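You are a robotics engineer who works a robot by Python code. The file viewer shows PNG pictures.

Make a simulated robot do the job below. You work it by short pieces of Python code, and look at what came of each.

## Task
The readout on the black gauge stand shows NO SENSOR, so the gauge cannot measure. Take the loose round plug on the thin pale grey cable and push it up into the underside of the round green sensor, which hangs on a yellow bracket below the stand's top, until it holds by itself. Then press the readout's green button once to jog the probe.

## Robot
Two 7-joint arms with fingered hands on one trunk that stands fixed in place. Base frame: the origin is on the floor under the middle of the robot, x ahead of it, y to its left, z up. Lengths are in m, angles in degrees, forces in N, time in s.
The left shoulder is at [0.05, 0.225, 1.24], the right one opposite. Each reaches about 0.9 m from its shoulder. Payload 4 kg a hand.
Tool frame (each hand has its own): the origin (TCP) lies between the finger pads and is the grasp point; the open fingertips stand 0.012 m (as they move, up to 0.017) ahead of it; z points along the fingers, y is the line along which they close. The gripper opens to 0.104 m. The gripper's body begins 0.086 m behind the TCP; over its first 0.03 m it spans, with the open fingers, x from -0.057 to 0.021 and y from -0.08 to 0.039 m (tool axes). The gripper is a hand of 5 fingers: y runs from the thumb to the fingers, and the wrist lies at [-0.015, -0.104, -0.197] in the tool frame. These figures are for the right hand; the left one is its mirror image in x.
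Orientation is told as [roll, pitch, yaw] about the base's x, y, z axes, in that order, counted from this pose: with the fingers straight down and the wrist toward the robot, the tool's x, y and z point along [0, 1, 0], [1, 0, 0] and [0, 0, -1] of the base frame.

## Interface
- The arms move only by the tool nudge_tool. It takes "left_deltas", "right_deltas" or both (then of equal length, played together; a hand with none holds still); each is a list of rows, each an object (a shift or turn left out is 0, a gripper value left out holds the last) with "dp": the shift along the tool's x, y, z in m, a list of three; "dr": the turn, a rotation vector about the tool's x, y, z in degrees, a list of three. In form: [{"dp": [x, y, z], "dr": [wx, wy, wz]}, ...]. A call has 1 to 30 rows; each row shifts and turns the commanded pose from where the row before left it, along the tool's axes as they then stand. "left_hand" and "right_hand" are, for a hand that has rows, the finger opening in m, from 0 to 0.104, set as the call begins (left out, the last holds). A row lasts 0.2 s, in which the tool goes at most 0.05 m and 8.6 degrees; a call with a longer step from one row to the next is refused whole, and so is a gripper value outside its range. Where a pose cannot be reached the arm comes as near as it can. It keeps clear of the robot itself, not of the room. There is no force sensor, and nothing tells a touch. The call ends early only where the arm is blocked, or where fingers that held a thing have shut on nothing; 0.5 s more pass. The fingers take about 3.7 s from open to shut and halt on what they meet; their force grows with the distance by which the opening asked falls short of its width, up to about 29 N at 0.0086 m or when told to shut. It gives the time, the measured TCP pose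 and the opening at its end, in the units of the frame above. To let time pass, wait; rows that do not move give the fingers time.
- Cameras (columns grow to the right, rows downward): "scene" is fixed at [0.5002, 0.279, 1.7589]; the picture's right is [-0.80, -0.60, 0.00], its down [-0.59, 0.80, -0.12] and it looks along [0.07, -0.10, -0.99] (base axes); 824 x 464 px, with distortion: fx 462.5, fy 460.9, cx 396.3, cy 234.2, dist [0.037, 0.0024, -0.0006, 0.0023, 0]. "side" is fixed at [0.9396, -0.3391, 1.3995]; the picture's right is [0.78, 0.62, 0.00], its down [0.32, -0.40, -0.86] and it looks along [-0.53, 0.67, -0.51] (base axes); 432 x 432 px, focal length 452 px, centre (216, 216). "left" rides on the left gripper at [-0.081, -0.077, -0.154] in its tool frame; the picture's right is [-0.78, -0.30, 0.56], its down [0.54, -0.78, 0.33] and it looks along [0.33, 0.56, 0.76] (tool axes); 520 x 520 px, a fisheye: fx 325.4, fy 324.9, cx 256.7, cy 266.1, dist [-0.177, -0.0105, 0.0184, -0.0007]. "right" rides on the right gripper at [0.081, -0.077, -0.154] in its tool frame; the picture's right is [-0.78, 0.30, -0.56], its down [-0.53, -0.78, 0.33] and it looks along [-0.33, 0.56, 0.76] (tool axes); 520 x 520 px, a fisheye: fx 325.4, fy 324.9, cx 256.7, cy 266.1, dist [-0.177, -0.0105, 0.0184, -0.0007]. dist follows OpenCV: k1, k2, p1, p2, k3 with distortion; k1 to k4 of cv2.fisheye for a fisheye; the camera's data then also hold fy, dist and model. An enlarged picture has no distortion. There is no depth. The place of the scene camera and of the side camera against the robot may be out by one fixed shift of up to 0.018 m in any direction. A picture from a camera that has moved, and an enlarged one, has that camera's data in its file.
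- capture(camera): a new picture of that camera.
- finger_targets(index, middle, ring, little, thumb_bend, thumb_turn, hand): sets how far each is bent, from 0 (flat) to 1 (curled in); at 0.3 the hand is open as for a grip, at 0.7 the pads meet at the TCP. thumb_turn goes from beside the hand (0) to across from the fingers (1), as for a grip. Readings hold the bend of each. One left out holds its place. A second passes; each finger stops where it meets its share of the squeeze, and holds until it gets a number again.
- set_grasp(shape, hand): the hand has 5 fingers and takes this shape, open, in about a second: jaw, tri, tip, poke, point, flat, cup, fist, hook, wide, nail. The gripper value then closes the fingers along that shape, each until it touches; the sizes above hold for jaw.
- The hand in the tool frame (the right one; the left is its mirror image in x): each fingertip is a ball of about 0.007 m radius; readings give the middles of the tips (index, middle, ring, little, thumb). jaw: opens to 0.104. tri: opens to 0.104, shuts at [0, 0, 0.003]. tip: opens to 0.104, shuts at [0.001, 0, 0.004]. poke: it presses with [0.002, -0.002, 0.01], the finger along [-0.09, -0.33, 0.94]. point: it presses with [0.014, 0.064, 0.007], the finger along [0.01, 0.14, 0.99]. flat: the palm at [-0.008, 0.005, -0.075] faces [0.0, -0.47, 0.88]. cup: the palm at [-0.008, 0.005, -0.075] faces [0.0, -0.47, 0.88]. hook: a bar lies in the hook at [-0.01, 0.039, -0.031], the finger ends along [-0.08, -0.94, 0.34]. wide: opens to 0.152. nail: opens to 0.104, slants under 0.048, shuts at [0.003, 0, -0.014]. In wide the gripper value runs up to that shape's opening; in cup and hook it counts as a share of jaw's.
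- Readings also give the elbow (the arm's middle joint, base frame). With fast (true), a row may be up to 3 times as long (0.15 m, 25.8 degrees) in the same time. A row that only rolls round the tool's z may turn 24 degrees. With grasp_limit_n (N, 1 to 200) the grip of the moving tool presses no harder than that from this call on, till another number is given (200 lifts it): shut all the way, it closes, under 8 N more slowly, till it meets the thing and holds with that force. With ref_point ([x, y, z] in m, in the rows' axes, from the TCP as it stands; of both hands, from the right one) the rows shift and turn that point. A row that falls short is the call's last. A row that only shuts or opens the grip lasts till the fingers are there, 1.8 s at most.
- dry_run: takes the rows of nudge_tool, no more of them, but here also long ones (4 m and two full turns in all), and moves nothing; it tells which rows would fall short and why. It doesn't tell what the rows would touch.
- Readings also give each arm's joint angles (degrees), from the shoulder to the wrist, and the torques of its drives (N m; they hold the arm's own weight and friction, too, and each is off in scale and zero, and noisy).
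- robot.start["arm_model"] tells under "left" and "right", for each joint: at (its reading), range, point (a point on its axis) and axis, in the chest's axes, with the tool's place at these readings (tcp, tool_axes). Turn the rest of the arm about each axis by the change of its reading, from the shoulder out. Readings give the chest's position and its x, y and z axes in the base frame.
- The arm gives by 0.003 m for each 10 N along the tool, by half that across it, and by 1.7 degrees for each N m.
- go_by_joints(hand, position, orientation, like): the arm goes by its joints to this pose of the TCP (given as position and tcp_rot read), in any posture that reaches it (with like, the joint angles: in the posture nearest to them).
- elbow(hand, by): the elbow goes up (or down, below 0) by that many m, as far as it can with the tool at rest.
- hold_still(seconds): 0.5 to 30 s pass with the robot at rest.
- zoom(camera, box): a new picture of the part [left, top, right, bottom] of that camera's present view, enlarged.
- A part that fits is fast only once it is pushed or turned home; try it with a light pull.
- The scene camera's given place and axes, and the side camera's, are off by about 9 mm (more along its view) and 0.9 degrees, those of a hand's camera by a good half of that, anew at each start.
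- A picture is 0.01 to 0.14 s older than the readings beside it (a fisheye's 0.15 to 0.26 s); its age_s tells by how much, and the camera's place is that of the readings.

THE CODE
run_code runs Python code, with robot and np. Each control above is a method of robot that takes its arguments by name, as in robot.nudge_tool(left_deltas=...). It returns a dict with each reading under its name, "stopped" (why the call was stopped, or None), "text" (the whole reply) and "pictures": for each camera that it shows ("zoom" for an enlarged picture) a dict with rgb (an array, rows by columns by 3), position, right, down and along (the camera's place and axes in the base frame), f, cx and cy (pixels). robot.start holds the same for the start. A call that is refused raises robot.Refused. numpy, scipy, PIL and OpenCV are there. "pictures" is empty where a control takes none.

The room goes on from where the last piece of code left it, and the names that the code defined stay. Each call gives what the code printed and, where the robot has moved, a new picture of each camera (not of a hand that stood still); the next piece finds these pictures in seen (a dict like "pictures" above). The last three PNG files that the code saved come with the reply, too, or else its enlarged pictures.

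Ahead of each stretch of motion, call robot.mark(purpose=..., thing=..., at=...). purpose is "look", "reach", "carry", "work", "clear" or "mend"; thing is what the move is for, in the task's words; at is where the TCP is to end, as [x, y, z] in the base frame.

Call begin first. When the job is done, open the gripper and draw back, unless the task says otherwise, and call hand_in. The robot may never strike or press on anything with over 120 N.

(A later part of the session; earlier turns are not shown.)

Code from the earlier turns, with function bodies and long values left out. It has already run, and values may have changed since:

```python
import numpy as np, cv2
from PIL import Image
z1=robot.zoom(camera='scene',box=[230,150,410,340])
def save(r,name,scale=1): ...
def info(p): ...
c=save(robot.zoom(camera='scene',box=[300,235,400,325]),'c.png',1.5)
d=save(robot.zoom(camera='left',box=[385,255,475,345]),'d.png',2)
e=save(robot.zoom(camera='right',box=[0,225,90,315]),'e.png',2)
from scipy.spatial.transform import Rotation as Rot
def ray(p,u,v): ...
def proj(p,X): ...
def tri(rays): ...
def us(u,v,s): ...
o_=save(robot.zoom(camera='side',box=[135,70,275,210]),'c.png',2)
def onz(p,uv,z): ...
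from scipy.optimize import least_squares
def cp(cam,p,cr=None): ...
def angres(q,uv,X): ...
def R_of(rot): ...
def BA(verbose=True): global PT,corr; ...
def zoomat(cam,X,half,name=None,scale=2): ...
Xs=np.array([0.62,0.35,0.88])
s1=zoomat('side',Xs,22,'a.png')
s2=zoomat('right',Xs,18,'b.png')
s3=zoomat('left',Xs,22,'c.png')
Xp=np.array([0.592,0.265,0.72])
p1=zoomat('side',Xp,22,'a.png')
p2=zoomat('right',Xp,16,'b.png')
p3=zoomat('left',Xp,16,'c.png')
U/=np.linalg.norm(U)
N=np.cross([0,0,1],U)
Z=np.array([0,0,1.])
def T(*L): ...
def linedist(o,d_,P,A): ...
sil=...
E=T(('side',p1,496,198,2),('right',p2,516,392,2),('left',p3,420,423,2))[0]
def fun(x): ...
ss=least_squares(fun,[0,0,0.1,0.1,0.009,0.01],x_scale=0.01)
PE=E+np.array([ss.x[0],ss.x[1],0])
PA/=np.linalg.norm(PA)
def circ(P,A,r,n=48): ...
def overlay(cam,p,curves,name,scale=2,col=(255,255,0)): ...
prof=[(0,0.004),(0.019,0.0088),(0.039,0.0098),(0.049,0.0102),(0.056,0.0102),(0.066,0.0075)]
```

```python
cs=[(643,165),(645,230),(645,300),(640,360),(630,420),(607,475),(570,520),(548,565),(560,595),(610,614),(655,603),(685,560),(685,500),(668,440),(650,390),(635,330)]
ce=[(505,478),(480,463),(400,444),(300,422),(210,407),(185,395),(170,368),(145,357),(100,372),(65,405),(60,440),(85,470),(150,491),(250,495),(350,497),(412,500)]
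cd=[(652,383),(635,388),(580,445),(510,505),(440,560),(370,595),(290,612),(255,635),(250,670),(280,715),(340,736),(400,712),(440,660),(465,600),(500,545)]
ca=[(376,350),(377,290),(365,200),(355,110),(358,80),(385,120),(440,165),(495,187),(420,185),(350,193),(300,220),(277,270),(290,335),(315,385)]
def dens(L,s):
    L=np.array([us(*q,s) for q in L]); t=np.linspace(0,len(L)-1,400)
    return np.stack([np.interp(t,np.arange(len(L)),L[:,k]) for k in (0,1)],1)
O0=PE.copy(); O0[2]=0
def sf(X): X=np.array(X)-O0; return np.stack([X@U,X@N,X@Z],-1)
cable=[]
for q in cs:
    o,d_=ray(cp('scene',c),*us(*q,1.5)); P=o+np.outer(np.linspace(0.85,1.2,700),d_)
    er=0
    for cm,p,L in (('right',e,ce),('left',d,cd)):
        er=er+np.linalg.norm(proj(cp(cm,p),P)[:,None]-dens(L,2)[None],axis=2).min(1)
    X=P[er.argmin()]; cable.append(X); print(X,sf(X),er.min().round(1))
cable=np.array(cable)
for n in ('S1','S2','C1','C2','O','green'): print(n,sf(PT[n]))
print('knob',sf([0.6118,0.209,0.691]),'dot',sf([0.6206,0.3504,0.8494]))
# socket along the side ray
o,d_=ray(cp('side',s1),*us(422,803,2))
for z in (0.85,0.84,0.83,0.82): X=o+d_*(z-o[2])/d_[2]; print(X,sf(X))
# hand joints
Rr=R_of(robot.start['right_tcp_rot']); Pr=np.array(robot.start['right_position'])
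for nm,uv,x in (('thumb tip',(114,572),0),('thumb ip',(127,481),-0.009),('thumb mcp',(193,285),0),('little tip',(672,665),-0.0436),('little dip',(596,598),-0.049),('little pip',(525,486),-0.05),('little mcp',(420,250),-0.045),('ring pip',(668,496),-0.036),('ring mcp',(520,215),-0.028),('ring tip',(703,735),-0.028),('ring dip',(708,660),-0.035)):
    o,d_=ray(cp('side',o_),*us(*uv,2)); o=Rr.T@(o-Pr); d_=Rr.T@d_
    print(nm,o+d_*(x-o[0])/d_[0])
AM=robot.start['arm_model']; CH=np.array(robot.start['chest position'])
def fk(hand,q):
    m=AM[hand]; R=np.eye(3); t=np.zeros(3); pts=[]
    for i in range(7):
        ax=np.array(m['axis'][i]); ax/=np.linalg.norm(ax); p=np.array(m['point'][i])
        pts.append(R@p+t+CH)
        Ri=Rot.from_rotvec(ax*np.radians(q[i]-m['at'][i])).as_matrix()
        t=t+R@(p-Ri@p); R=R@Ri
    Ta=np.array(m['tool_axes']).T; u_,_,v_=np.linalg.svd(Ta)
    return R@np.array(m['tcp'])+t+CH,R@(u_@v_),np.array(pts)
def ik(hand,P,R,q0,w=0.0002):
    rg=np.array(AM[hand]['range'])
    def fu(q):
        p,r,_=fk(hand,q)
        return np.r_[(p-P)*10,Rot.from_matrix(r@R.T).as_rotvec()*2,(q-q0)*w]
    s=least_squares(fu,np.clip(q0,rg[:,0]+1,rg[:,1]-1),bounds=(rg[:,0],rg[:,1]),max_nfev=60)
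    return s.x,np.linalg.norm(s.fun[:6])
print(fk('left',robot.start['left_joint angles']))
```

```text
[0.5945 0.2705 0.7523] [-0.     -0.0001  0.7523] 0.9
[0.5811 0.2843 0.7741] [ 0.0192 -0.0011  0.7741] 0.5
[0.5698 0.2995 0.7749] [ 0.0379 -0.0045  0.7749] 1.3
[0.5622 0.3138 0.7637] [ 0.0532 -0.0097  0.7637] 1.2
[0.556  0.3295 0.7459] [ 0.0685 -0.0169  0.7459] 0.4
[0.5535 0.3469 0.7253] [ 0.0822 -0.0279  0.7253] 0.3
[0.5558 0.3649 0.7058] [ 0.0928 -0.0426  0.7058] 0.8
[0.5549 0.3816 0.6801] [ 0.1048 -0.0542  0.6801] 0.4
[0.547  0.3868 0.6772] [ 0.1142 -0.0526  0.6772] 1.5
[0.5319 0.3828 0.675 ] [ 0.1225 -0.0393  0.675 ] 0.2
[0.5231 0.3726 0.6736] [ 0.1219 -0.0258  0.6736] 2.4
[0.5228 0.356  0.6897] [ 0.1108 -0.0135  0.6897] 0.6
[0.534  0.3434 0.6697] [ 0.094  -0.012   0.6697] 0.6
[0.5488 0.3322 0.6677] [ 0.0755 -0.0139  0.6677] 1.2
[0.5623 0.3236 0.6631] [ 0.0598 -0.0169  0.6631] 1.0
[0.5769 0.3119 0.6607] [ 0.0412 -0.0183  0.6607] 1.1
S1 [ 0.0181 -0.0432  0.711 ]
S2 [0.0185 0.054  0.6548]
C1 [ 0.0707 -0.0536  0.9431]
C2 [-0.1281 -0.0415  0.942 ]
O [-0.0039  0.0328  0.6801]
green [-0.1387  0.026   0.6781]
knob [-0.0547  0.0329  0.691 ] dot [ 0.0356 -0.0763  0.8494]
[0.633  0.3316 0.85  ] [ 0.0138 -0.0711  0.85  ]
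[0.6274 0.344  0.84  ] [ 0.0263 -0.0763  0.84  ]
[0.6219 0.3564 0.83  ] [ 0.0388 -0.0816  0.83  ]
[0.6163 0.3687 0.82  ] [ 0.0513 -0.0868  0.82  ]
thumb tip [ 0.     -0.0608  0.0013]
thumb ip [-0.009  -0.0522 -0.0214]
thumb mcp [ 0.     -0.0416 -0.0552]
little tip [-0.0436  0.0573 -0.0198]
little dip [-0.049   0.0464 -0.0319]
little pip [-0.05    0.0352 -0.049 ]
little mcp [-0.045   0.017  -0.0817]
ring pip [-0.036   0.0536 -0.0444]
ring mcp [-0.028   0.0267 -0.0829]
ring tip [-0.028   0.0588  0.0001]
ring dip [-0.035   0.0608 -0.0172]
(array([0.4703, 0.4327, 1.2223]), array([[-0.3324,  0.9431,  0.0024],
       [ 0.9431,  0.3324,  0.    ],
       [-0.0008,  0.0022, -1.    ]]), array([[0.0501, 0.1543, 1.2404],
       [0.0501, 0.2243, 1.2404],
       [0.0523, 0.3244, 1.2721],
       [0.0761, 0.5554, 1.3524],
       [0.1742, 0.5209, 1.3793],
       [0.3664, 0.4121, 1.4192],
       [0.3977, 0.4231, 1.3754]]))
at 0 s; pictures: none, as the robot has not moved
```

```python
def unit(v): v=np.array(v,float); return v/np.linalg.norm(v)
def frame(xax,yaw,tilt=0):
    x=unit(xax); z=np.array([np.cos(np.radians(yaw)),np.sin(np.radians(yaw)),0]); z=unit(z-x*(z@x)); y=np.cross(z,x)
    return np.stack([x,y,z],1)@Rot.from_euler('y',tilt,degrees=True).as_matrix()
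P0=np.array(robot.start['left_position']); R0=R_of(robot.start['left_tcp_rot'])
def interp(Pa,Ra,Pb,Rb,n):
    w=Rot.from_matrix(Ra.T@Rb).as_rotvec()
    return [(Pa+(Pb-Pa)*t,Ra@Rot.from_rotvec(w*t).as_matrix()) for t in np.linspace(0,1,n+1)[1:]]
def rows_of(Pa,Ra,path):
    rows=[]
    for P,R in path:
        rows.append({'dp':(Ra.T@(P-Pa)).tolist(),'dr':np.degrees(Rot.from_matrix(Ra.T@R).as_rotvec()).tolist()}); Pa,Ra=P,R
    return rows
G=PE-PA*0.030
SK=np.array([0.626,0.348,0.837])
for yg in (30,47):
  Rg=frame(PA,yg); 
  print('yg',yg,np.degrees(Rot.from_matrix(Rg@R0.T).as_rotvec()))
  q=np.array(robot.start['left_joint angles'])
  for P,R in interp(P0,R0,G-Rg[:,2]*0.08,Rg,15)+[(G,Rg)]:
    q,er=ik('left',P,R,q)
  print(q.round(),er,fk('left',q)[2][3])
  qg=q
  for yf in (-20,0,20,47):
    Rf=frame(-Z,yf); Rm=frame(U,(yg+yf)/2)
    q=qg
    Pm=G+[0,0,0.06]
    for P,R in interp(G,Rg,Pm,Rm,10)+interp(Pm,Rm,SK-[0,0,0.03],Rf,10):
        q,er=ik('left',P,R,q)
    print('  ',yf,q.round(),round(er,3),fk('left',q)[2][3])
Rg=frame(PA,40)
path=[(G-Rg[:,2]*0.08,Rg),(G,Rg),(G+[0,0,0.06],frame(U,30)),(SK-[0,0,0.03],frame(-Z,10))]
for n in range(1,5):
    print(robot.dry_run(left_deltas=rows_of(P0,R0,path[:n]))['text'])
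```

```text
yg 30 [ 82.9862 -36.5295 -58.2761]
[-66. 147.   5. 111. -37. -46.  91.] 2.139056299260176 [0.3272 0.4135 1.3419]
   -20 [-66. 118.  28. 103.  25. -28. 172.] 2.16 [0.2161 0.5282 1.2949]
   0 [-66. 125.  29. 101.  37. -40. 172.] 2.375 [0.2469 0.5062 1.3087]
   20 [-66. 147.  20.  87.  75. -42. 172.] 2.596 [0.3293 0.4091 1.3441]
   47 [-66. 147.  23.  85.  85. -55. 172.] 2.915 [0.3296 0.4084 1.3446]
yg 47 [ 84.1858 -21.7642 -46.6779]
[-66. 147.   8. 113. -19. -47.  85.] 2.1986423856636987 [0.3277 0.4125 1.3423]
   -20 [-66. 118.  28. 103.  25. -28. 172.] 2.16 [0.2161 0.5282 1.2949]
   0 [-66. 125.  29. 101.  37. -40. 172.] 2.375 [0.2469 0.5062 1.3087]
   20 [-66. 147.  20.  87.  75. -42. 172.] 2.596 [0.3293 0.4091 1.3441]
   47 [-66. 147.  23.  85.  85. -55. 172.] 2.915 [0.3296 0.4084 1.3446]
left hand would fall short: row 1 (row 1: joint 1, 2 at its end (1 is at the shoulder); short by 0.245 m and 46.0 degrees; another posture of the arm reaches the last pose)
left fingertips at the last pose, as now bent (base frame): [[0.571, 0.171, 0.727], [0.572, 0.174, 0.744], [0.57, 0.173, 0.762], [0.554, 0.165, 0.778], [0.495, 0.261, 0.722]]
left hand would fall short: row 1, 2 (row 1: joint 1, 2 at its end (1 is at the shoulder); short by 0.245 m and 46.0 degrees; another posture of the arm reaches the last pose)
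left fingertips at the last pose, as now bent (base frame): [[0.632, 0.222, 0.72], [0.634, 0.224, 0.737], [0.631, 0.223, 0.754], [0.615, 0.216, 0.77], [0.557, 0.311, 0.714]]
left hand would fall short: row 1, 2, 3 (row 1: joint 1, 2 at its end (1 is at the shoulder); short by 0.245 m and 46.0 degrees; no clear posture reaches the last pose from here; it does with the tool turned by [-22.0, 21.0, 0.0] degrees about the base axes)
left fingertips at the last pose, as now bent (base frame): [[0.599, 0.263, 0.838], [0.588, 0.276, 0.839], [0.572, 0.284, 0.84], [0.548, 0.281, 0.837], [0.594, 0.267, 0.721]]
left hand would fall short: row 1, 2, 3, 4 (row 1: joint 1, 2 at its end (1 is at the shoulder); short by 0.245 m and 46.0 degrees; another posture of the arm reaches the last pose)
left fingertips at the last pose, as now bent (base frame): [[0.618, 0.405, 0.812], [0.618, 0.406, 0.795], [0.614, 0.406, 0.778], [0.596, 0.4, 0.763], [0.637, 0.289, 0.806]]
at 0 s; pictures: scene, side
```

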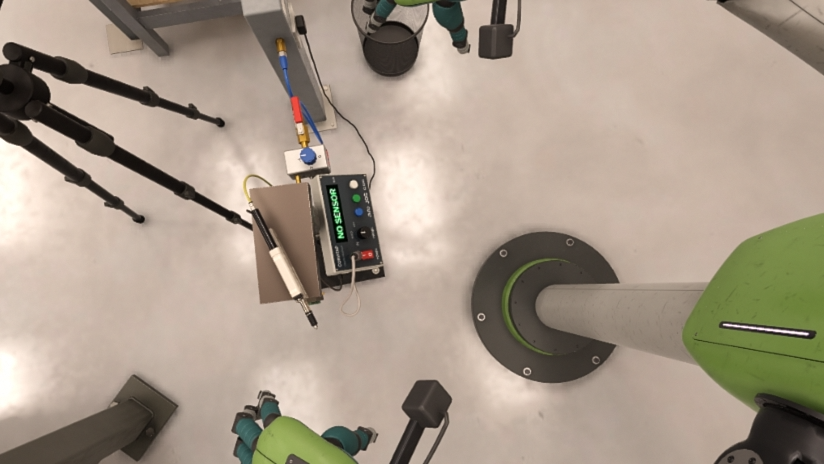

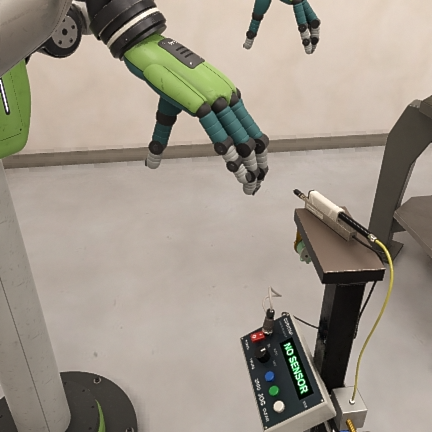

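```python
rng=np.random.default_rng(0)
rgL=np.array(AM['left']['range'])
def sols(P,R,n=30):
    out=[]
    for _ in range(n):
        q0=rgL[:,0]+(rgL[:,1]-rgL[:,0])*rng.uniform(0.1,0.9,7); q0[0]=rng.uniform(-20,60); q0[1]=rng.uniform(0,60); q0[2]=rng.uniform(-90,90)
        q,er=ik('left',P,R,q0,w=0.00002)
        if er<0.005: out.append(q)
    return sorted(out,key=lambda q:(q[5]>0,q[2]))
Rg=frame(PA,40)
for q in sols(G,Rg): print(q.round(),fk('left',q)[2][3])
for yf in (-15,10,35):
    print('final',yf)
    for q in sols(SK-[0,0,0.03],frame(-Z,yf),16): print(q.round(),fk('left',q)[2][3])
```

```text
[ 31.  31. -86.  65. -70. -62.  57.] [0.2108 0.3898 0.9765]
[ 25.  30. -73.  65. -78. -56.  55.] [0.185  0.3849 0.9596]
[ 18.  28. -59.  65. -88. -49.  54.] [0.1557 0.3716 0.9404]
[ 16.  27. -55.  65. -91. -47.  54.] [0.148  0.3665 0.9353]
[ 15.  26. -53.  65. -92. -46.  54.] [0.1445 0.3639 0.9331]
[ 14.  26. -51.  65. -94. -45.  54.] [0.1411 0.3612 0.9308]
[ 14.  25. -50.  65. -94. -45.  54.] [0.139  0.3595 0.9294]
[ 12.  24. -47.  65. -97. -43.  54.] [0.1336 0.3547 0.9259]
[   3.    8.  -14.   65. -141.  -26.   71.] [0.0857 0.2701 0.8947]
[   2.    5.   -9.   65. -152.  -24.   77.] [0.0824 0.2534 0.8926]
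[  3.  -9.  14.  65. 152. -24. 114.] [0.0857 0.1766 0.895 ]
[  5. -15.  25.  65. 131. -28. 126.] [0.0971 0.1439 0.9025]
[  6. -17.  30.  65. 123. -31. 130.] [0.1044 0.1296 0.9073]
[  7. -18.  32.  65. 120. -32. 131.] [0.1075 0.1244 0.9093]
[  7. -19.  34.  65. 118. -32. 132.] [0.1097 0.1209 0.9108]
[  9. -21.  38.  65. 114. -34. 134.] [0.1159 0.1121 0.9149]
[  20.   29.  -65.   65.   97.   52. -126.] [0.1682 0.3783 0.9485]
[  10.   22.  -42.   65.   78.   40. -125.] [0.1233 0.344  0.9192]
[   5.   15.  -27.   65.   60.   32. -120.] [0.0994 0.308  0.9036]
[   5.   14.  -24.   65.   57.   31. -118.] [0.0962 0.301  0.9015]
[   3.   10.  -17.   65.   45.   27. -113.] [0.0886 0.2805 0.8965]
[  2.  -0.  -0.  65.   8.  22. -89.] [0.0801 0.2241 0.8912]
[  2.  -3.   5.  65.  -6.  22. -80.] [0.0809 0.2065 0.8917]
[  2.  -4.   7.  65. -10.  22. -77.] [0.0814 0.2008 0.8921]
[  4. -12.  20.  65. -40.  26. -58.] [0.0917 0.1572 0.8989]
[  4. -14.  23.  65. -46.  27. -55.] [0.0949 0.1489 0.901 ]
[  9. -21.  38.  65. -67.  35. -46.] [0.1169 0.1109 0.9155]
[ 11. -23.  43.  65. -73.  38. -44.] [0.1259 0.1002 0.9215]
final -15
[   6.   20.  -17.   70.  -96.  -35. -147.] [0.1031 0.3368 0.9127]
[ 12. -15.  39.  70. 134. -20. -65.] [0.139  0.1475 0.9102]
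[ 21. -22.  57.  70. 105. -30. -51.] [0.1784 0.1089 0.9353]
[ 22.  38. -59.  70. 114.  59.  38.] [0.1652 0.4245 0.9767]
[  7.  23. -22.  70.  89.  39.  32.] [0.1088 0.3537 0.92  ]
[  7.  22. -21.  70.  88.  38.  32.] [0.1079 0.3513 0.9188]
[  6.  21. -19.  70.  86.  37.  33.] [0.1053 0.3439 0.9155]
[  6.  20. -17.  70.  85.  36.  33.] [0.1039 0.3392 0.9136]
[ 4.  9.  1. 70. 61. 24. 40.] [0.0957 0.2762 0.8967]
[ 5.  3.  8. 70. 45. 19. 49.] [0.0982 0.2469 0.8939]
[ 5.  2. 10. 70. 41. 19. 52.] [0.0991 0.2415 0.8937]
[ 6. -1. 15. 70. 27. 17. 62.] [0.1032 0.2229 0.8939]
[ 6. -3. 18. 70. 17. 16. 69.] [0.1063 0.212  0.8946]
[ 7. -6. 23. 70. -2. 15. 83.] [0.1133 0.1928 0.8971]
[  8.  -8.  26.  70. -11.  15.  90.] [0.1167 0.185  0.8985]
[ 13. -15.  40.  70. -49.  20. 116.] [0.1416 0.1442 0.9116]
final 10
[  25.   24.  -55.   63.  -56.  -80. -154.] [0.1971 0.354  0.9498]
[  12.   -8.   11.   63. -119.  -43. -156.] [0.1407 0.18   0.9047]
[  15.  -17.   28.   63. -142.  -36. -145.] [0.1549 0.1324 0.9188]
[  66.   17. -146.   63. -164.   95.   66.] [0.3536 0.3154 1.0904]
[  66.   17. -146.   63. -164.   95.   66.] [0.3536 0.3154 1.0904]
[ 12.   6. -12.  63.  88.  57.  19.] [0.1418 0.2548 0.9035]
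[ 12.   5. -12.  63.  87.  57.  19.] [0.1415 0.2532 0.9032]
[12.  4. -9. 63. 84. 55. 20.] [0.14   0.2441 0.9022]
[12.  3. -8. 63. 83. 55. 20.] [0.1398 0.2421 0.902 ]
[11. -1. -1. 63. 76. 50. 21.] [0.138  0.2193 0.9011]
[11. -6.  7. 63. 66. 46. 23.] [0.139  0.1927 0.9028]
[ 14. -15.  24.  63.  44.  37.  32.] [0.1505 0.143  0.9146]
[ 14. -16.  25.  63.  41.  37.  33.] [0.1524 0.1383 0.9164]
[ 15. -17.  28.  63.  38.  36.  35.] [0.1552 0.1318 0.919 ]
final 35
[  29.   -9.    8.   37. -109.  -77. -155.] [0.2326 0.1699 0.9461]
[  30.  -14.   21.   37. -123.  -72. -153.] [0.2353 0.1488 0.9526]
[  30.  -15.   24.   37. -126.  -71. -152.] [0.2364 0.1446 0.9544]
[  31.  -16.   30.   37. -132.  -70. -151.] [0.2387 0.1374 0.958 ]
[  55.    9. -118.   37. -164.  102.   49.] [0.3303 0.2643 1.0336]
[ 38.   9. -61.  37. 138.  98.  31.] [0.2712 0.2635 0.9712]
[28. -6. -4. 37. 82. 80. 24.] [0.2333 0.1885 0.9437]
[ 31. -16.  29.  37.  49.  70.  29.] [0.2386 0.138  0.9578]
[ 34. -19.  44.  37.  34.  67.  33.] [0.2471 0.1206 0.9696]
at 0 s; pictures: none, as the robot has not moved
```

```python
print('probe tip',T(('left',s3,5,995,2),('scene',z1['pictures']['zoom'],402,432,1)))
# rough hand model (left), spheres in the tool frame
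def hand_pts(open_=0.06):
    yo=open_/2+0.007
    S=[]
    def cap(a_,b_,r,n=5):
        for t in np.linspace(0,1,n): S.append(np.r_[np.array(a_)*(1-t)+np.array(b_)*t,r])
    for xt,xm in ((0.006,0.012),(-0.011,-0.008),(-0.028,-0.028),(-0.043,-0.046)):
        yt=yo if xt>-0.02 else 0.06
        pip=[(xt+xm)/2,0.03+0.4*yt,-0.038]
        cap([xt,yt,0.004],pip,0.009); cap(pip,[xm,0.028,-0.08],0.011)
    cap([0,-yo,0.003],[0,-0.04,-0.055],0.01); cap([0,-0.04,-0.055],[0,-0.03,-0.1],0.02)
    for x in (0.002,-0.036): cap([x,0.02,-0.09],[x,-0.06,-0.14],0.022)
    cap([-0.015,-0.07,-0.15],[-0.015,-0.104,-0.197],0.045)
    cap([0.081,-0.077,-0.154],[0.088,-0.088,-0.17],0.027,2)
    S=np.array(S); S[:,0]*=-1; return S
def boxd(P,lo,hi):
    q=np.maximum(np.array(lo)-P,P-np.array(hi)); return np.linalg.norm(np.maximum(q,0),axis=1)+np.minimum(q.max(1),0)
def segd(P,a_,b_):
    a_=np.array(a_);b_=np.array(b_);t=np.clip((P-a_)@(b_-a_)/((b_-a_)@(b_-a_)),0,1); return np.linalg.norm(P-a_-np.outer(t,b_-a_),axis=1)
def clear(P,R,open_=0.06):
    S=hand_pts(open_); W=sf(P+S[:,:3]@R.T); r=S[:,3]
    c30,s30=np.cos(np.pi/6),0.5
    V=W-np.array([0.018,-0.0432,0.711]); V=np.stack([V[:,0],V[:,1]*c30-V[:,2]*s30,V[:,1]*s30+V[:,2]*c30],1)
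    o={'top':boxd(W,[-0.135,-0.16,0.92],[0.072,-0.04,0.99]),'probe':segd(W,[0.06,-0.07,0.96],[0.125,-0.055,0.96])-0.015,
     'readout':boxd(V,[-0.222,-0.01,-0.07],[0.008,0.12,0]),'knob':segd(W,[-0.0547,0.029,0.684],[-0.0547,0.025,0.677])-0.0145,
     'switch':segd(W,[-0.004,0.033,0.675],[-0.004,0.02,0.680])-0.009,
     'col':boxd(W,[-0.13,-0.14,0],[-0.06,-0.06,0.93]),'sensor':segd(W,[0.04,-0.08,0.86],[0.085,-0.08,0.86])-0.025}
    return {k:round(float((v-r).min()),3) for k,v in o.items()}
Rg=frame(PA,42)
print(clear(G,Rg))
Ppre=G-Rg[:,2]*0.075+[0,0,0.005]
qs=np.array(robot.start['left_joint angles'])
for q0 in ([20,28,-60,65,-88,-49,54],[20,29,-65,65,97,52,-126]):
    q,er=ik('left',Ppre,Rg,np.array(q0,float)); print(q.round(),er)
    for t in np.linspace(0,1,11):
        P,R,pts=fk('left',qs+(q-qs)*t); print('  ',P,pts[3],min(clear(P,R,0.104).values()))
for mid in ([0.42,0.33,0.95],[0.45,0.25,0.95],[0.40,0.25,1.0]):
  for fr in (0,0.3):
    Rm=R0@Rot.from_rotvec(Rot.from_matrix(R0.T@Rg).as_rotvec()*fr).as_matrix()
    r=robot.dry_run(left_deltas=rows_of(P0,R0,[(np.array(mid),Rm),(Ppre,Rg),(G,Rg)])); print(mid,fr,r['text'].split('\n')[0])
print(r.keys())
```

```text
probe tip (array([0.5509, 0.4024, 0.9533]), array([0.0007, 0.0007]))
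{'top': 0.148, 'probe': 0.212, 'readout': 0.016, 'knob': 0.014, 'switch': 0.036, 'col': 0.051, 'sensor': 0.122}
[ 11.  27. -59.  77. -83. -56.  41.] 4.939007435418298e-05
   [0.4703 0.4327 1.2223] [0.0761 0.5554 1.3524] 0.239
   [0.49   0.5187 1.1709] [0.0721 0.5686 1.3026] 0.222
   [0.4948 0.589  1.1068] [0.0702 0.5741 1.2512] 0.208
   [0.491 0.637 1.036] [0.0706 0.5718 1.1996] 0.165
   [0.4857 0.6592 0.9644] [0.0732 0.5619 1.1488] 0.095
   [0.4847 0.6541 0.8971] [0.078  0.5444 1.1003] 0.062
   [0.4915 0.621  0.8377] [0.0846 0.5199 1.0552] 0.097
   [0.506  0.5595 0.7889] [0.0927 0.489  1.0146] 0.073
   [0.5241 0.4697 0.7533] [0.1019 0.4525 0.9794] 0.033
   [0.5381 0.3537 0.7338] [0.1117 0.4112 0.9503] 0.018
   [0.5382 0.2168 0.7328] [0.1215 0.3661 0.9279] 0.046
[  14.   28.  -64.   77.  100.   59. -138.] 4.350386338652454e-05
   [0.4703 0.4327 1.2223] [0.0761 0.5554 1.3524] 0.239
   [0.4961 0.4475 1.167 ] [0.0718 0.5684 1.3034] 0.183
   [0.5222 0.4563 1.1084] [0.0701 0.574  1.2527] 0.128
   [0.5472 0.4579 1.047 ] [0.0711 0.5721 1.2018] 0.072
   [0.5691 0.4514 0.9841] [0.0748 0.5626 1.1518] 0.014
   [0.5856 0.4356 0.9217] [0.0809 0.5458 1.1041] -0.014
   [0.5946 0.4098 0.8627] [0.0892 0.5221 1.0597] -0.013
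   [0.5944 0.3738 0.8107] [0.0993 0.4922 1.0198] -0.026
   [0.5845 0.3284 0.7696] [0.1106 0.4568 0.9851] 0.018
   [0.5654 0.2752 0.7429] [0.1226 0.4167 0.9565] 0.049
   [0.5382 0.2168 0.7328] [0.1347 0.373  0.9345] 0.046
[0.42, 0.33, 0.95] 0 left hand would fall short: row 2, 3 (row 2: joint 1, 2 at its end (1 is at the shoulder); short by 0.202 m and 75.0 degrees; another posture of the arm reaches the last pose)
[0.42, 0.33, 0.95] 0.3 left hand would fall short: row 2, 3 (row 2: joint 1, 2 at its end (1 is at the shoulder); short by 0.236 m and 61.0 degrees; another posture of the arm reaches the last pose)
[0.45, 0.25, 0.95] 0 left hand would fall short: row 2, 3 (row 2: joint 1, 2 at its end (1 is at the shoulder); short by 0.197 m and 84.0 degrees; another posture of the arm reaches the last pose)
[0.45, 0.25, 0.95] 0.3 left hand would fall short: row 2, 3 (row 2: joint 1, 2 at its end (1 is at the shoulder); short by 0.233 m and 70.0 degrees; another posture of the arm reaches the last pose)
[0.4, 0.25, 1.0] 0 left hand would fall short: row 1, 2, 3 (row 1: joint 4 at its end (1 is at the shoulder); short by 0.011 m and 0.0 degrees; another posture of the arm reaches the last pose)
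[0.4, 0.25, 1.0] 0.3 left hand would fall short: row 1, 2, 3 (row 1: joint 4 at its end (1 is at the shoulder); short by 0.103 m and 10.0 degrees; another posture of the arm reaches the last pose)
dict_keys(['stopped', 'text', 'left hand would fall short', 'left fingertips at the last pose, as now bent (base frame)', 'pictures'])
at 0 s; pictures: scene, side
```

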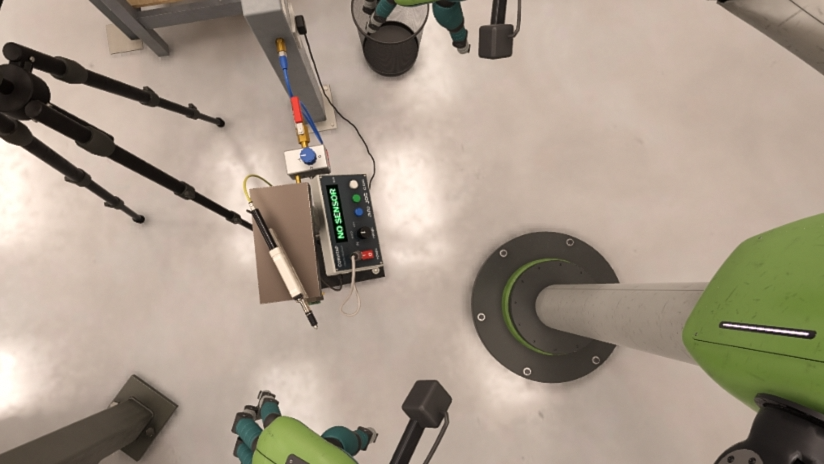

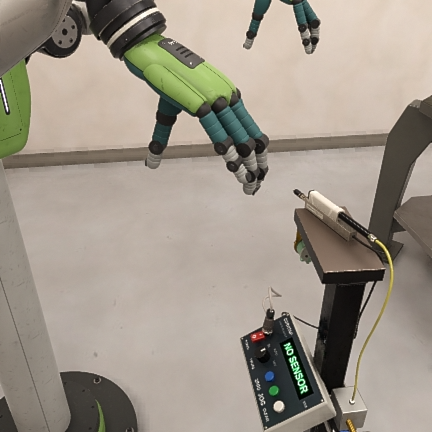

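```python
res=[]
wv=Rot.from_matrix(R0.T@Rg).as_rotvec()
for fr in (0.6,0.8,1.0):
  Rm=R0@Rot.from_rotvec(wv*fr).as_matrix()
  for Pm in ([0.48,0.18,0.76],[0.45,0.2,0.78],[0.45,0.2,0.85],[0.42,0.2,0.8],[0.46,0.16,0.75]):
    for q0 in ([0,29,-65,85,97,52,-126],[0,15,-35,85,80,45,-126]):
      q,er=ik('left',np.array(Pm),Rm,np.array(q0,float))
      cl=[];dev=[]
      for t in np.linspace(0,1,31):
        P,R,pts=fk('left',qs+(q-qs)*t); cl.append(min(clear(P,R,0.104).values())); dev.append(segd(P[None],P0,Pm)[0])
      print(fr,Pm,q.round(),round(er,3),min(cl),round(max(dev),3),pts[3],pts[5])
```

```text
0.6 [0.48, 0.18, 0.76] [   4.   22.  -50.   99.  125.   69. -143.] 0.0 -0.037 0.119 [0.0836 0.3408 0.9115] [0.3002 0.0958 0.863 ]
0.6 [0.48, 0.18, 0.76] [  -7.   10.  -32.   99.  116.   54. -153.] 0.0 -0.036 0.112 [0.0229 0.273  0.8943] [0.3002 0.0958 0.863 ]
0.6 [0.45, 0.2, 0.78] [  -0.   27.  -50.  108.  126.   72. -144.] 0.0 -0.013 0.111 [0.0626 0.3701 0.9219] [0.2702 0.1158 0.883 ]
0.6 [0.45, 0.2, 0.78] [ -11.   15.  -33.  108.  119.   57. -154.] 0.0 -0.009 0.1 [-0.0013  0.3033  0.9028] [0.2702 0.1158 0.883 ]
0.6 [0.45, 0.2, 0.85] [   2.   29.  -49.  119.  132.   78. -154.] 0.0 0.033 0.106 [0.0757 0.3819 0.9284] [0.2702 0.1158 0.953 ]
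0.6 [0.45, 0.2, 0.85] [  -9.   18.  -34.  119.  127.   66. -164.] 0.0 0.038 0.095 [0.0144 0.3196 0.905 ] [0.2702 0.1158 0.953 ]
0.6 [0.42, 0.2, 0.8] [  -4.   29.  -50.  114.  125.   75. -146.] 0.0 0.011 0.11 [0.0434 0.3804 0.9266] [0.2402 0.1158 0.903 ]
0.6 [0.42, 0.2, 0.8] [ -16.   16.  -34.  114.  118.   60. -156.] 0.0 0.017 0.098 [-0.025   0.313   0.9097] [0.2402 0.1158 0.903 ]
0.6 [0.46, 0.16, 0.75] [   1.   19.  -51.   99.  121.   70. -142.] 0.0 -0.041 0.127 [0.0699 0.3254 0.9053] [0.2802 0.0758 0.853 ]
0.6 [0.46, 0.16, 0.75] [ -10.    7.  -32.   99.  111.   54. -151.] 0.0 -0.038 0.12 [0.0053 0.2548 0.8941] [0.2802 0.0758 0.853 ]
0.8 [0.48, 0.18, 0.76] [   3.   24.  -54.   94.  111.   64. -146.] 0.0 -0.042 0.124 [0.0804 0.3525 0.9156] [0.2785 0.1051 0.8219]
0.8 [0.48, 0.18, 0.76] [  -9.   11.  -33.   94.   98.   46. -151.] 0.0 -0.034 0.124 [0.01   0.2826 0.8971] [0.2785 0.1051 0.8219]
0.8 [0.45, 0.2, 0.78] [  -1.   29.  -54.  103.  111.   67. -147.] 0.0 -0.024 0.111 [0.0588 0.3819 0.9274] [0.2485 0.1251 0.8419]
0.8 [0.45, 0.2, 0.78] [ -14.   16.  -33.  103.  100.   48. -154.] 0.0 -0.023 0.105 [-0.0165  0.3114  0.9075] [0.2485 0.1251 0.8419]
0.8 [0.45, 0.2, 0.85] [   1.   33.  -54.  116.  119.   71. -158.] 0.0 0.035 0.096 [0.0678 0.4006 0.938 ] [0.2485 0.1251 0.9119]
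0.8 [0.45, 0.2, 0.85] [ -12.   21.  -36.  116.  112.   56. -166.] 0.0 0.034 0.084 [-0.0027  0.3399  0.9137] [0.2485 0.1251 0.9119]
0.8 [0.42, 0.2, 0.8] [  -4.   32.  -55.  109.  110.   70. -150.] 0.0 -0.002 0.109 [0.0398 0.3937 0.9337] [0.2185 0.1251 0.8619]
0.8 [0.42, 0.2, 0.8] [ -18.   18.  -34.  109.  101.   51. -156.] 0.0 -0.008 0.099 [-0.0407  0.3227  0.9165] [0.2185 0.1251 0.8619]
0.8 [0.46, 0.16, 0.75] [   1.   22.  -55.   93.  107.   66. -145.] 0.0 -0.04 0.137 [0.0689 0.3377 0.9092] [0.2585 0.0851 0.8119]
0.8 [0.46, 0.16, 0.75] [ -12.    9.  -34.   93.   93.   48. -149.] 0.0 -0.024 0.139 [-0.0035  0.2679  0.8967] [0.2585 0.0851 0.8119]
1.0 [0.48, 0.18, 0.76] [   4.   27.  -59.   89.   97.   61. -148.] 0.0 -0.029 0.144 [0.0831 0.369  0.9229] [0.2635 0.1293 0.7841]
1.0 [0.48, 0.18, 0.76] [  -9.   16.  -36.   89.   80.   43. -147.] 0.0 -0.019 0.155 [0.0122 0.3086 0.9023] [0.2635 0.1293 0.7841]
1.0 [0.45, 0.2, 0.78] [   0.   33.  -58.   97.   98.   63. -150.] 0.0 -0.035 0.127 [0.0608 0.3982 0.9362] [0.2335 0.1493 0.8041]
1.0 [0.45, 0.2, 0.78] [ -15.   20.  -35.   97.   82.   43. -150.] 0.0 -0.022 0.133 [-0.0183  0.333   0.9142] [0.2335 0.1493 0.8041]
1.0 [0.45, 0.2, 0.85] [   1.   37.  -57.  111.  106.   64. -161.] 0.0 0.014 0.096 [0.0634 0.422  0.9513] [0.2335 0.1493 0.8741]
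1.0 [0.45, 0.2, 0.85] [ -15.   24.  -35.  111.   96.   45. -166.] 0.0 0.003 0.092 [-0.0193  0.3565  0.9233] [0.2335 0.1493 0.8741]
1.0 [0.42, 0.2, 0.8] [  -4.   35.  -59.  104.   97.   65. -153.] 0.0 -0.02 0.121 [0.0417 0.4114 0.9441] [0.2035 0.1493 0.8241]
1.0 [0.42, 0.2, 0.8] [ -20.   22.  -35.  104.   82.   44. -153.] 0.0 -0.017 0.124 [-0.0448  0.343   0.9245] [0.2035 0.1493 0.8241]
1.0 [0.46, 0.16, 0.75] [   2.   25.  -60.   88.   95.   63. -148.] 0.0 -0.025 0.159 [0.0738 0.3549 0.916 ] [0.2435 0.1093 0.7741]
1.0 [0.46, 0.16, 0.75] [ -10.   14.  -38.   88.   77.   46. -146.] 0.0 -0.023 0.171 [0.0033 0.2977 0.9008] [0.2435 0.1093 0.7741]
at 0 s; pictures: none, as the robot has not moved
```

```python
for fr in (0.3,0.6,0.9):
  Rm=R0@Rot.from_rotvec(wv*fr).as_matrix()
  for Pm in ([0.47,0.2,0.78],[0.46,0.24,0.86],[0.45,0.3,0.97]):
    for q0 in ([20,45,-80,95,-50,-70,40],[5,30,-55,95,-60,-65,40]):
      q,er=ik('left',np.array(Pm),Rm,np.array(q0,float))
      cl=[];dev=[]
      for t in np.linspace(0,1,31):
        P,R,pts=fk('left',qs+(q-qs)*t); cl.append(min(clear(P,R,0.104).values())); dev.append(segd(P[None],P0,Pm)[0])
      print(fr,Pm,q.round(),round(er,3),min(cl),round(max(dev),3),pts[3],pts[5])
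for yf in (-30,-20,-10,0,10):
  for q0 in ([20,28,-60,65,-70,-60,-150],[8,10,-15,65,-95,-40,-150]):
    q,er=ik('left',SK-[0,0,0.028],frame(-Z,yf),np.array(q0,float)); print(yf,q.round(),clear(SK-[0,0,0.028],frame(-Z,yf),0.02))
```

```text
0.3 [0.47, 0.2, 0.78] [ 17.  34. -58. 111. -22. -84.  57.] 0.0 0.038 0.211 [0.1469 0.4072 0.9574] [0.329  0.1319 0.9397]
0.3 [0.47, 0.2, 0.78] [  3.  24. -39. 111. -30. -77.  42.] 0.0 0.038 0.212 [0.0852 0.3539 0.9166] [0.329  0.1319 0.9397]
0.3 [0.46, 0.24, 0.86] [ 20.  44. -54. 125. -13. -91.  54.] 0.0 0.024 0.172 [0.1495 0.4546 0.9955] [0.319  0.1719 1.0197]
0.3 [0.46, 0.24, 0.86] [  4.  31. -34. 125. -21. -85.  36.] 0.0 0.022 0.171 [0.0895 0.3948 0.9367] [0.319  0.1719 1.0197]
0.3 [0.45, 0.3, 0.97] [ 29.  60. -47. 138.   7. -95.  53.] 0.0 0.017 0.12 [0.1528 0.5191 1.0809] [0.309  0.2319 1.1297]
0.3 [0.45, 0.3, 0.97] [  9.  41. -21. 138.  -3. -96.  29.] 0.0 0.011 0.119 [0.11   0.4465 0.976 ] [0.309  0.2318 1.1296]
0.6 [0.47, 0.2, 0.78] [ 18.  34. -70. 105. -43. -83.  47.] 0.0 0.044 0.253 [0.1511 0.4062 0.9583] [0.2901 0.1159 0.8829]
0.6 [0.47, 0.2, 0.78] [  4.  27. -51. 105. -52. -72.  36.] 0.0 0.043 0.253 [0.0837 0.3708 0.9237] [0.2901 0.1159 0.8829]
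0.6 [0.46, 0.24, 0.86] [ 20.  45. -68. 122. -36. -87.  41.] 0.0 0.029 0.21 [0.1489 0.4572 0.9978] [0.2801 0.1559 0.9629]
0.6 [0.46, 0.24, 0.86] [  4.  36. -47. 122. -43. -77.  29.] 0.0 0.029 0.206 [0.0825 0.4206 0.9518] [0.2801 0.1559 0.9629]
0.6 [0.45, 0.3, 0.97] [ 28.  61. -62. 139. -21. -90.  38.] 0.0 0.009 0.154 [0.1445 0.5215 1.0803] [0.2701 0.2159 1.0729]
0.6 [0.45, 0.3, 0.97] [  7.  52. -39. 139. -25. -85.  24.] 0.0 0.005 0.146 [0.0952 0.4906 1.017 ] [0.2701 0.2158 1.0729]
0.9 [0.47, 0.2, 0.78] [ 20.  36. -81.  98. -62. -79.  38.] 0.0 0.038 0.294 [0.155  0.4145 0.9652] [0.26   0.1356 0.8222]
0.9 [0.47, 0.2, 0.78] [  5.  32. -61.  98. -72. -67.  32.] 0.0 0.034 0.293 [0.0879 0.3939 0.9359] [0.26   0.1356 0.8222]
0.9 [0.46, 0.24, 0.86] [ 21.  48. -79. 116. -57. -80.  31.] 0.0 0.026 0.247 [0.1439 0.47   1.0086] [0.25   0.1756 0.9022]
0.9 [0.46, 0.24, 0.86] [  3.  42. -56. 116. -63. -68.  24.] 0.0 0.023 0.241 [0.0766 0.4482 0.972 ] [0.25   0.1756 0.9022]
0.9 [0.45, 0.3, 0.97] [ 25.  65. -74. 135. -47. -80.  27.] 0.0 0.0 0.187 [0.1248 0.5342 1.0946] [0.24   0.2356 1.0122]
0.9 [0.45, 0.3, 0.97] [  4.  60. -50. 135. -48. -71.  19.] 0.0 -0.003 0.176 [0.0771 0.5201 1.0542] [0.24   0.2356 1.0122]
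-30 [  24.   44.  -63.   69.  -79.  -48. -126.] {'top': 0.091, 'probe': 0.076, 'readout': 0.084, 'knob': 0.149, 'switch': 0.129, 'col': 0.073, 'sensor': 0.009}
-30 [   9.   32.  -28.   69. -105.  -30. -125.] {'top': 0.091, 'probe': 0.076, 'readout': 0.084, 'knob': 0.149, 'switch': 0.129, 'col': 0.073, 'sensor': 0.009}
-20 [  21.   40.  -58.   71.  -71.  -54. -138.] {'top': 0.091, 'probe': 0.088, 'readout': 0.083, 'knob': 0.145, 'switch': 0.123, 'col': 0.071, 'sensor': 0.007}
-20 [   6.   23.  -19.   71.  -99.  -32. -141.] {'top': 0.091, 'probe': 0.088, 'readout': 0.083, 'knob': 0.145, 'switch': 0.123, 'col': 0.071, 'sensor': 0.007}
-10 [  20.   35.  -54.   71.  -65.  -61. -147.] {'top': 0.091, 'probe': 0.102, 'readout': 0.083, 'knob': 0.137, 'switch': 0.117, 'col': 0.068, 'sensor': 0.006}
-10 [   6.   16.  -14.   71.  -95.  -38. -152.] {'top': 0.091, 'probe': 0.102, 'readout': 0.083, 'knob': 0.137, 'switch': 0.117, 'col': 0.068, 'sensor': 0.006}
0 [  20.   29.  -51.   68.  -63.  -69. -153.] {'top': 0.092, 'probe': 0.114, 'readout': 0.079, 'knob': 0.129, 'switch': 0.104, 'col': 0.066, 'sensor': 0.006}
0 [   8.    9.  -11.   68.  -95.  -46. -158.] {'top': 0.092, 'probe': 0.114, 'readout': 0.079, 'knob': 0.129, 'switch': 0.104, 'col': 0.066, 'sensor': 0.006}
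10 [  22.   23.  -48.   63.  -62.  -77. -156.] {'top': 0.091, 'probe': 0.115, 'readout': 0.076, 'knob': 0.111, 'switch': 0.092, 'col': 0.065, 'sensor': 0.007}
10 [  12.    4.   -9.   63.  -96.  -55. -161.] {'top': 0.091, 'probe': 0.115, 'readout': 0.076, 'knob': 0.111, 'switch': 0.092, 'col': 0.065, 'sensor': 0.007}
at 0 s; pictures: none, as the robot has not moved
```

```python
def Rfr(fr): return R0@Rot.from_rotvec(wv*fr).as_matrix()
for mid,fr in (([0.42,0.45,0.9],0),([0.42,0.45,0.85],0.2),([0.42,0.42,0.8],0),([0.40,0.5,0.9],0),([0.40,0.5,0.82],0.2),([0.38,0.55,0.85],0)):
    r=robot.dry_run(left_deltas=rows_of(P0,R0,[(np.array(mid),Rfr(fr)),(Ppre,Rg),(G,Rg)])); print(mid,fr,r['text'].split('\n')[0])
```

```text
[0.42, 0.45, 0.9] 0 every row is in reach
[0.42, 0.45, 0.85] 0.2 every row is in reach
[0.42, 0.42, 0.8] 0 every row is in reach
[0.4, 0.5, 0.9] 0 every row is in reach
[0.4, 0.5, 0.82] 0.2 every row is in reach
[0.38, 0.55, 0.85] 0 every row is in reach
at 0 s; pictures: scene, side
```

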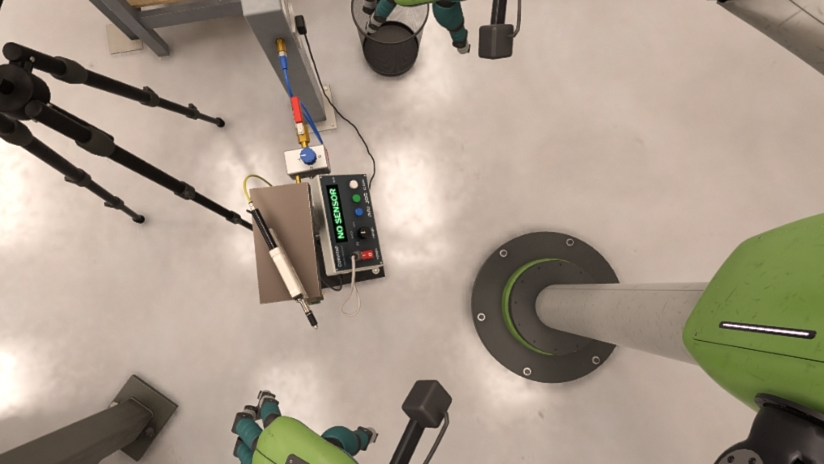

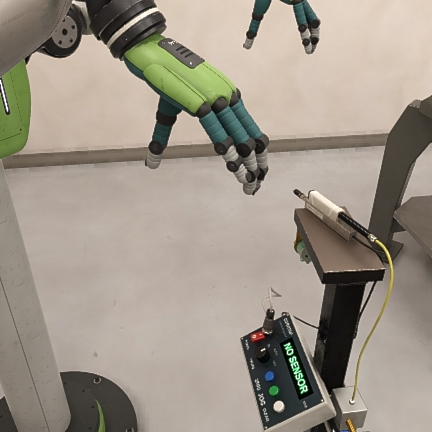

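```python
def bez(C,t):
    C=[np.array(c_,float) for c_ in C]
    while len(C)>1: C=[C[i]*(1-t)+C[i+1]*t for i in range(len(C)-1)]
    return C[0]
def sm(t): t=np.clip(t,0,1); return t*t*(3-2*t)
Rg=frame(PA,42); wv=Rot.from_matrix(R0.T@Rg).as_rotvec()
Ppre=G-Rg[:,2]*0.085+[0,0,0.004]
def approach(n,C,t0): return [(bez(C,t),Rfr(0.5*sm((t-t0)/(1-t0))+0.5*np.clip((t-t0)/(1-t0),0,1))) for t in np.linspace(0,1,n+1)[1:]]
def flip(Pa,Ra,Pb,Rb,n):
    w=Rot.from_matrix(Rb@Ra.T).as_rotvec(); ang=np.linalg.norm(w); ax=w/ang
    if ax[0]>0: ax=-ax; ang=2*np.pi-ang
    return [(bez([Pa,Pa+[0,0,0.035],Pb],t),Rot.from_rotvec(ax*ang*t).as_matrix()@Ra) for t in np.linspace(0,1,n+1)[1:]]
def W(u,n,z): return O0+U*u+N*n+Z*z
Pf=W(0.045,-0.02,0.775); Rf=frame(-Z,-10)
fl=flip(G+PA*0.025,Rg,Pf,Rf,6)
def cabled(P,R,op):
    S=hand_pts(op); Wp=P+S[:,:3]@R.T
    return min((segd(Wp,cable[i],cable[i+1])-S[:,3]).min() for i in range(len(cable)-1))-0.003
for C,t0 in (([P0,[0.39,0.45,0.85],[0.42,0.2,0.76],Ppre],0.25),([P0,[0.38,0.48,0.8],[0.42,0.2,0.76],Ppre],0.3),([P0,[0.38,0.5,0.8],[0.42,0.25,0.75],Ppre],0.35)):
    ap=approach(20,C,t0)
    r=robot.dry_run(left_deltas=rows_of(P0,R0,ap+[(G,Rg),(G+PA*0.025,Rg)]+fl+[(SK-[0,0,0.05],Rf),(SK-[0,0,0.02],Rf)]))
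    print(r['text'].split('\n')[0]); print(min(min(clear(P,R,0.104).values()) for P,R in ap[:-2]),min(cabled(P,R,0.08) for P,R in ap))
print([min(clear(P,R,0.02).values()) for P,R in fl])
```

```text
left hand would fall short: row 27, 28, 29, 30 (row 27: joint 7 at its end (1 is at the shoulder); short by 0.007 m and 16.0 degrees; another posture of the arm reaches the last pose)
0.032 0.07284559877879677
left hand would fall short: row 27, 28, 29, 30 (row 27: joint 7 at its end (1 is at the shoulder); short by 0.007 m and 16.0 degrees; another posture of the arm reaches the last pose)
0.042 0.06482363715022078
left hand would fall short: row 27, 28, 29, 30 (row 27: joint 7 at its end (1 is at the shoulder); short by 0.007 m and 16.0 degrees; another posture of the arm reaches the last pose)
0.047 0.05169062627215521
[0.041, 0.031, 0.014, 0.026, 0.045, 0.046]
at 0 s; pictures: scene, side
```

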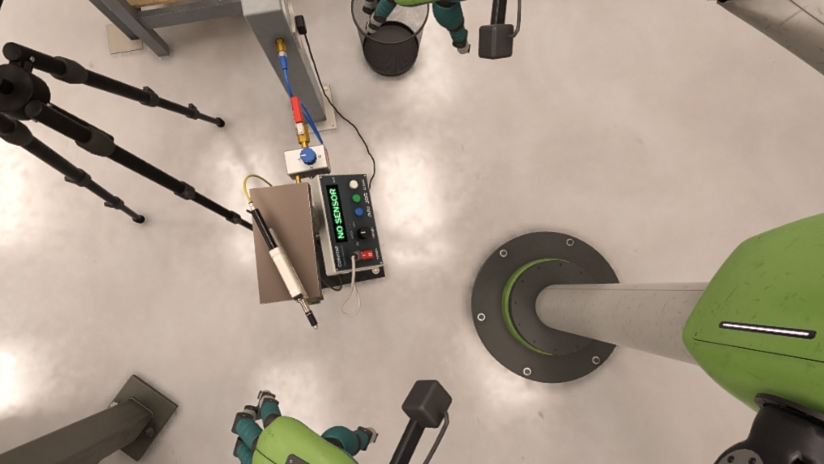

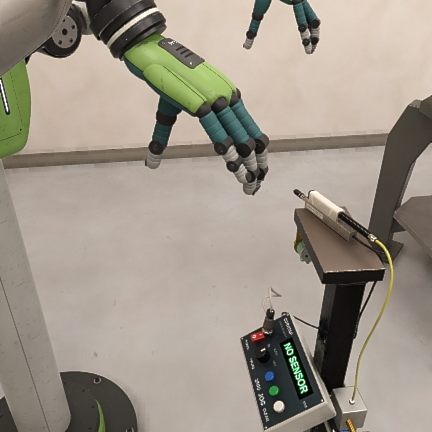

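```python
J7=unit(np.array(AM['left']['tool_axes'])@np.array(AM['left']['axis'][6])); print(J7)
def flipR(Ra,Rb,axis=J7):
    a0=Ra@axis; a1=Rb@axis
    sw=unit(np.cross(a0,a1))*np.arccos(np.clip(a0@a1,-1,1))
    tw=Rot.from_matrix((Rot.from_rotvec(sw).as_matrix()@Ra).T@Rb).as_rotvec()@axis
    if tw<0: tw+=2*np.pi
    return (lambda t: Rot.from_rotvec(sw*t).as_matrix()@Ra@Rot.from_rotvec(axis*tw*t).as_matrix()),np.degrees(tw),np.degrees(np.linalg.norm(sw))
C=[P0,[0.37,0.48,0.8],[0.42,0.22,0.755],Ppre]
ap=approach(12,C,0.32)
for yf in (-25,-15,-5,5):
    Rf=frame(-Z,yf)
    fR,tw,sw=flipR(Rg,Rf); Pa=G+PA*0.025
    fl=[(bez([Pa,Pa+[0,0,0.03],Pf],t),fR(t)) for t in np.linspace(0,1,9)[1:]]
    print(yf,tw,sw,'mid nose',sf(O0-fR(0.5)[:,0]))
    r=robot.dry_run(left_deltas=rows_of(P0,R0,ap+[(G,Rg),(Pa,Rg)]+fl+[(SK-[0,0,0.05],Rf),(SK-[0,0,0.02],Rf)]))
    print(r['text'].split('\n')[0]); print([min(clear(P,R,0.02).values()) for P,R in fl])
print([min(clear(P,R,0.104).values()) for P,R in ap])
```

```text
[-0.     -0.6018 -0.7987]
-25 172.23654456083418 7.435536533493447 mid nose [-0.7808  0.621   0.068 ]
left hand would fall short: row 21, 22, 23, 24 (row 21: joint 7 at its end (1 is at the shoulder); short by 0.009 m and 21.0 degrees; another posture of the arm reaches the last pose)
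[0.038, 0.037, 0.027, 0.016, 0.02, 0.032, 0.037, 0.037]
-15 172.33790960673306 17.38373158577547 mid nose [-0.832   0.5506  0.0676]
left hand would fall short: row 21, 22, 23, 24 (row 21: joint 7 at its end (1 is at the shoulder); short by 0.008 m and 17.0 degrees; another posture of the arm reaches the last pose)
[0.037, 0.036, 0.026, 0.017, 0.023, 0.035, 0.041, 0.043]
-5 172.44201665050124 27.369202571824662 mid nose [-0.8769  0.476   0.0671]
left hand would fall short: row 21, 22, 23, 24 (row 21: joint 7 at its end (1 is at the shoulder); short by 0.006 m and 11.0 degrees; another posture of the arm reaches the last pose)
[0.036, 0.036, 0.025, 0.018, 0.026, 0.039, 0.046, 0.048]
5 172.5506513289444 37.36205288889884 mid nose [-0.9151  0.3978  0.0667]
left hand would fall short: row 21, 22, 23, 24 (row 21: joint 7 at its end (1 is at the shoulder); short by 0.003 m and 8.0 degrees; another posture of the arm reaches the last pose)
[0.036, 0.036, 0.024, 0.019, 0.028, 0.043, 0.051, 0.05]
[0.15, 0.082, 0.048, 0.046, 0.066, 0.079, 0.078, 0.093, 0.094, 0.082, 0.069, 0.054]
at 0 s; pictures: scene, side
```

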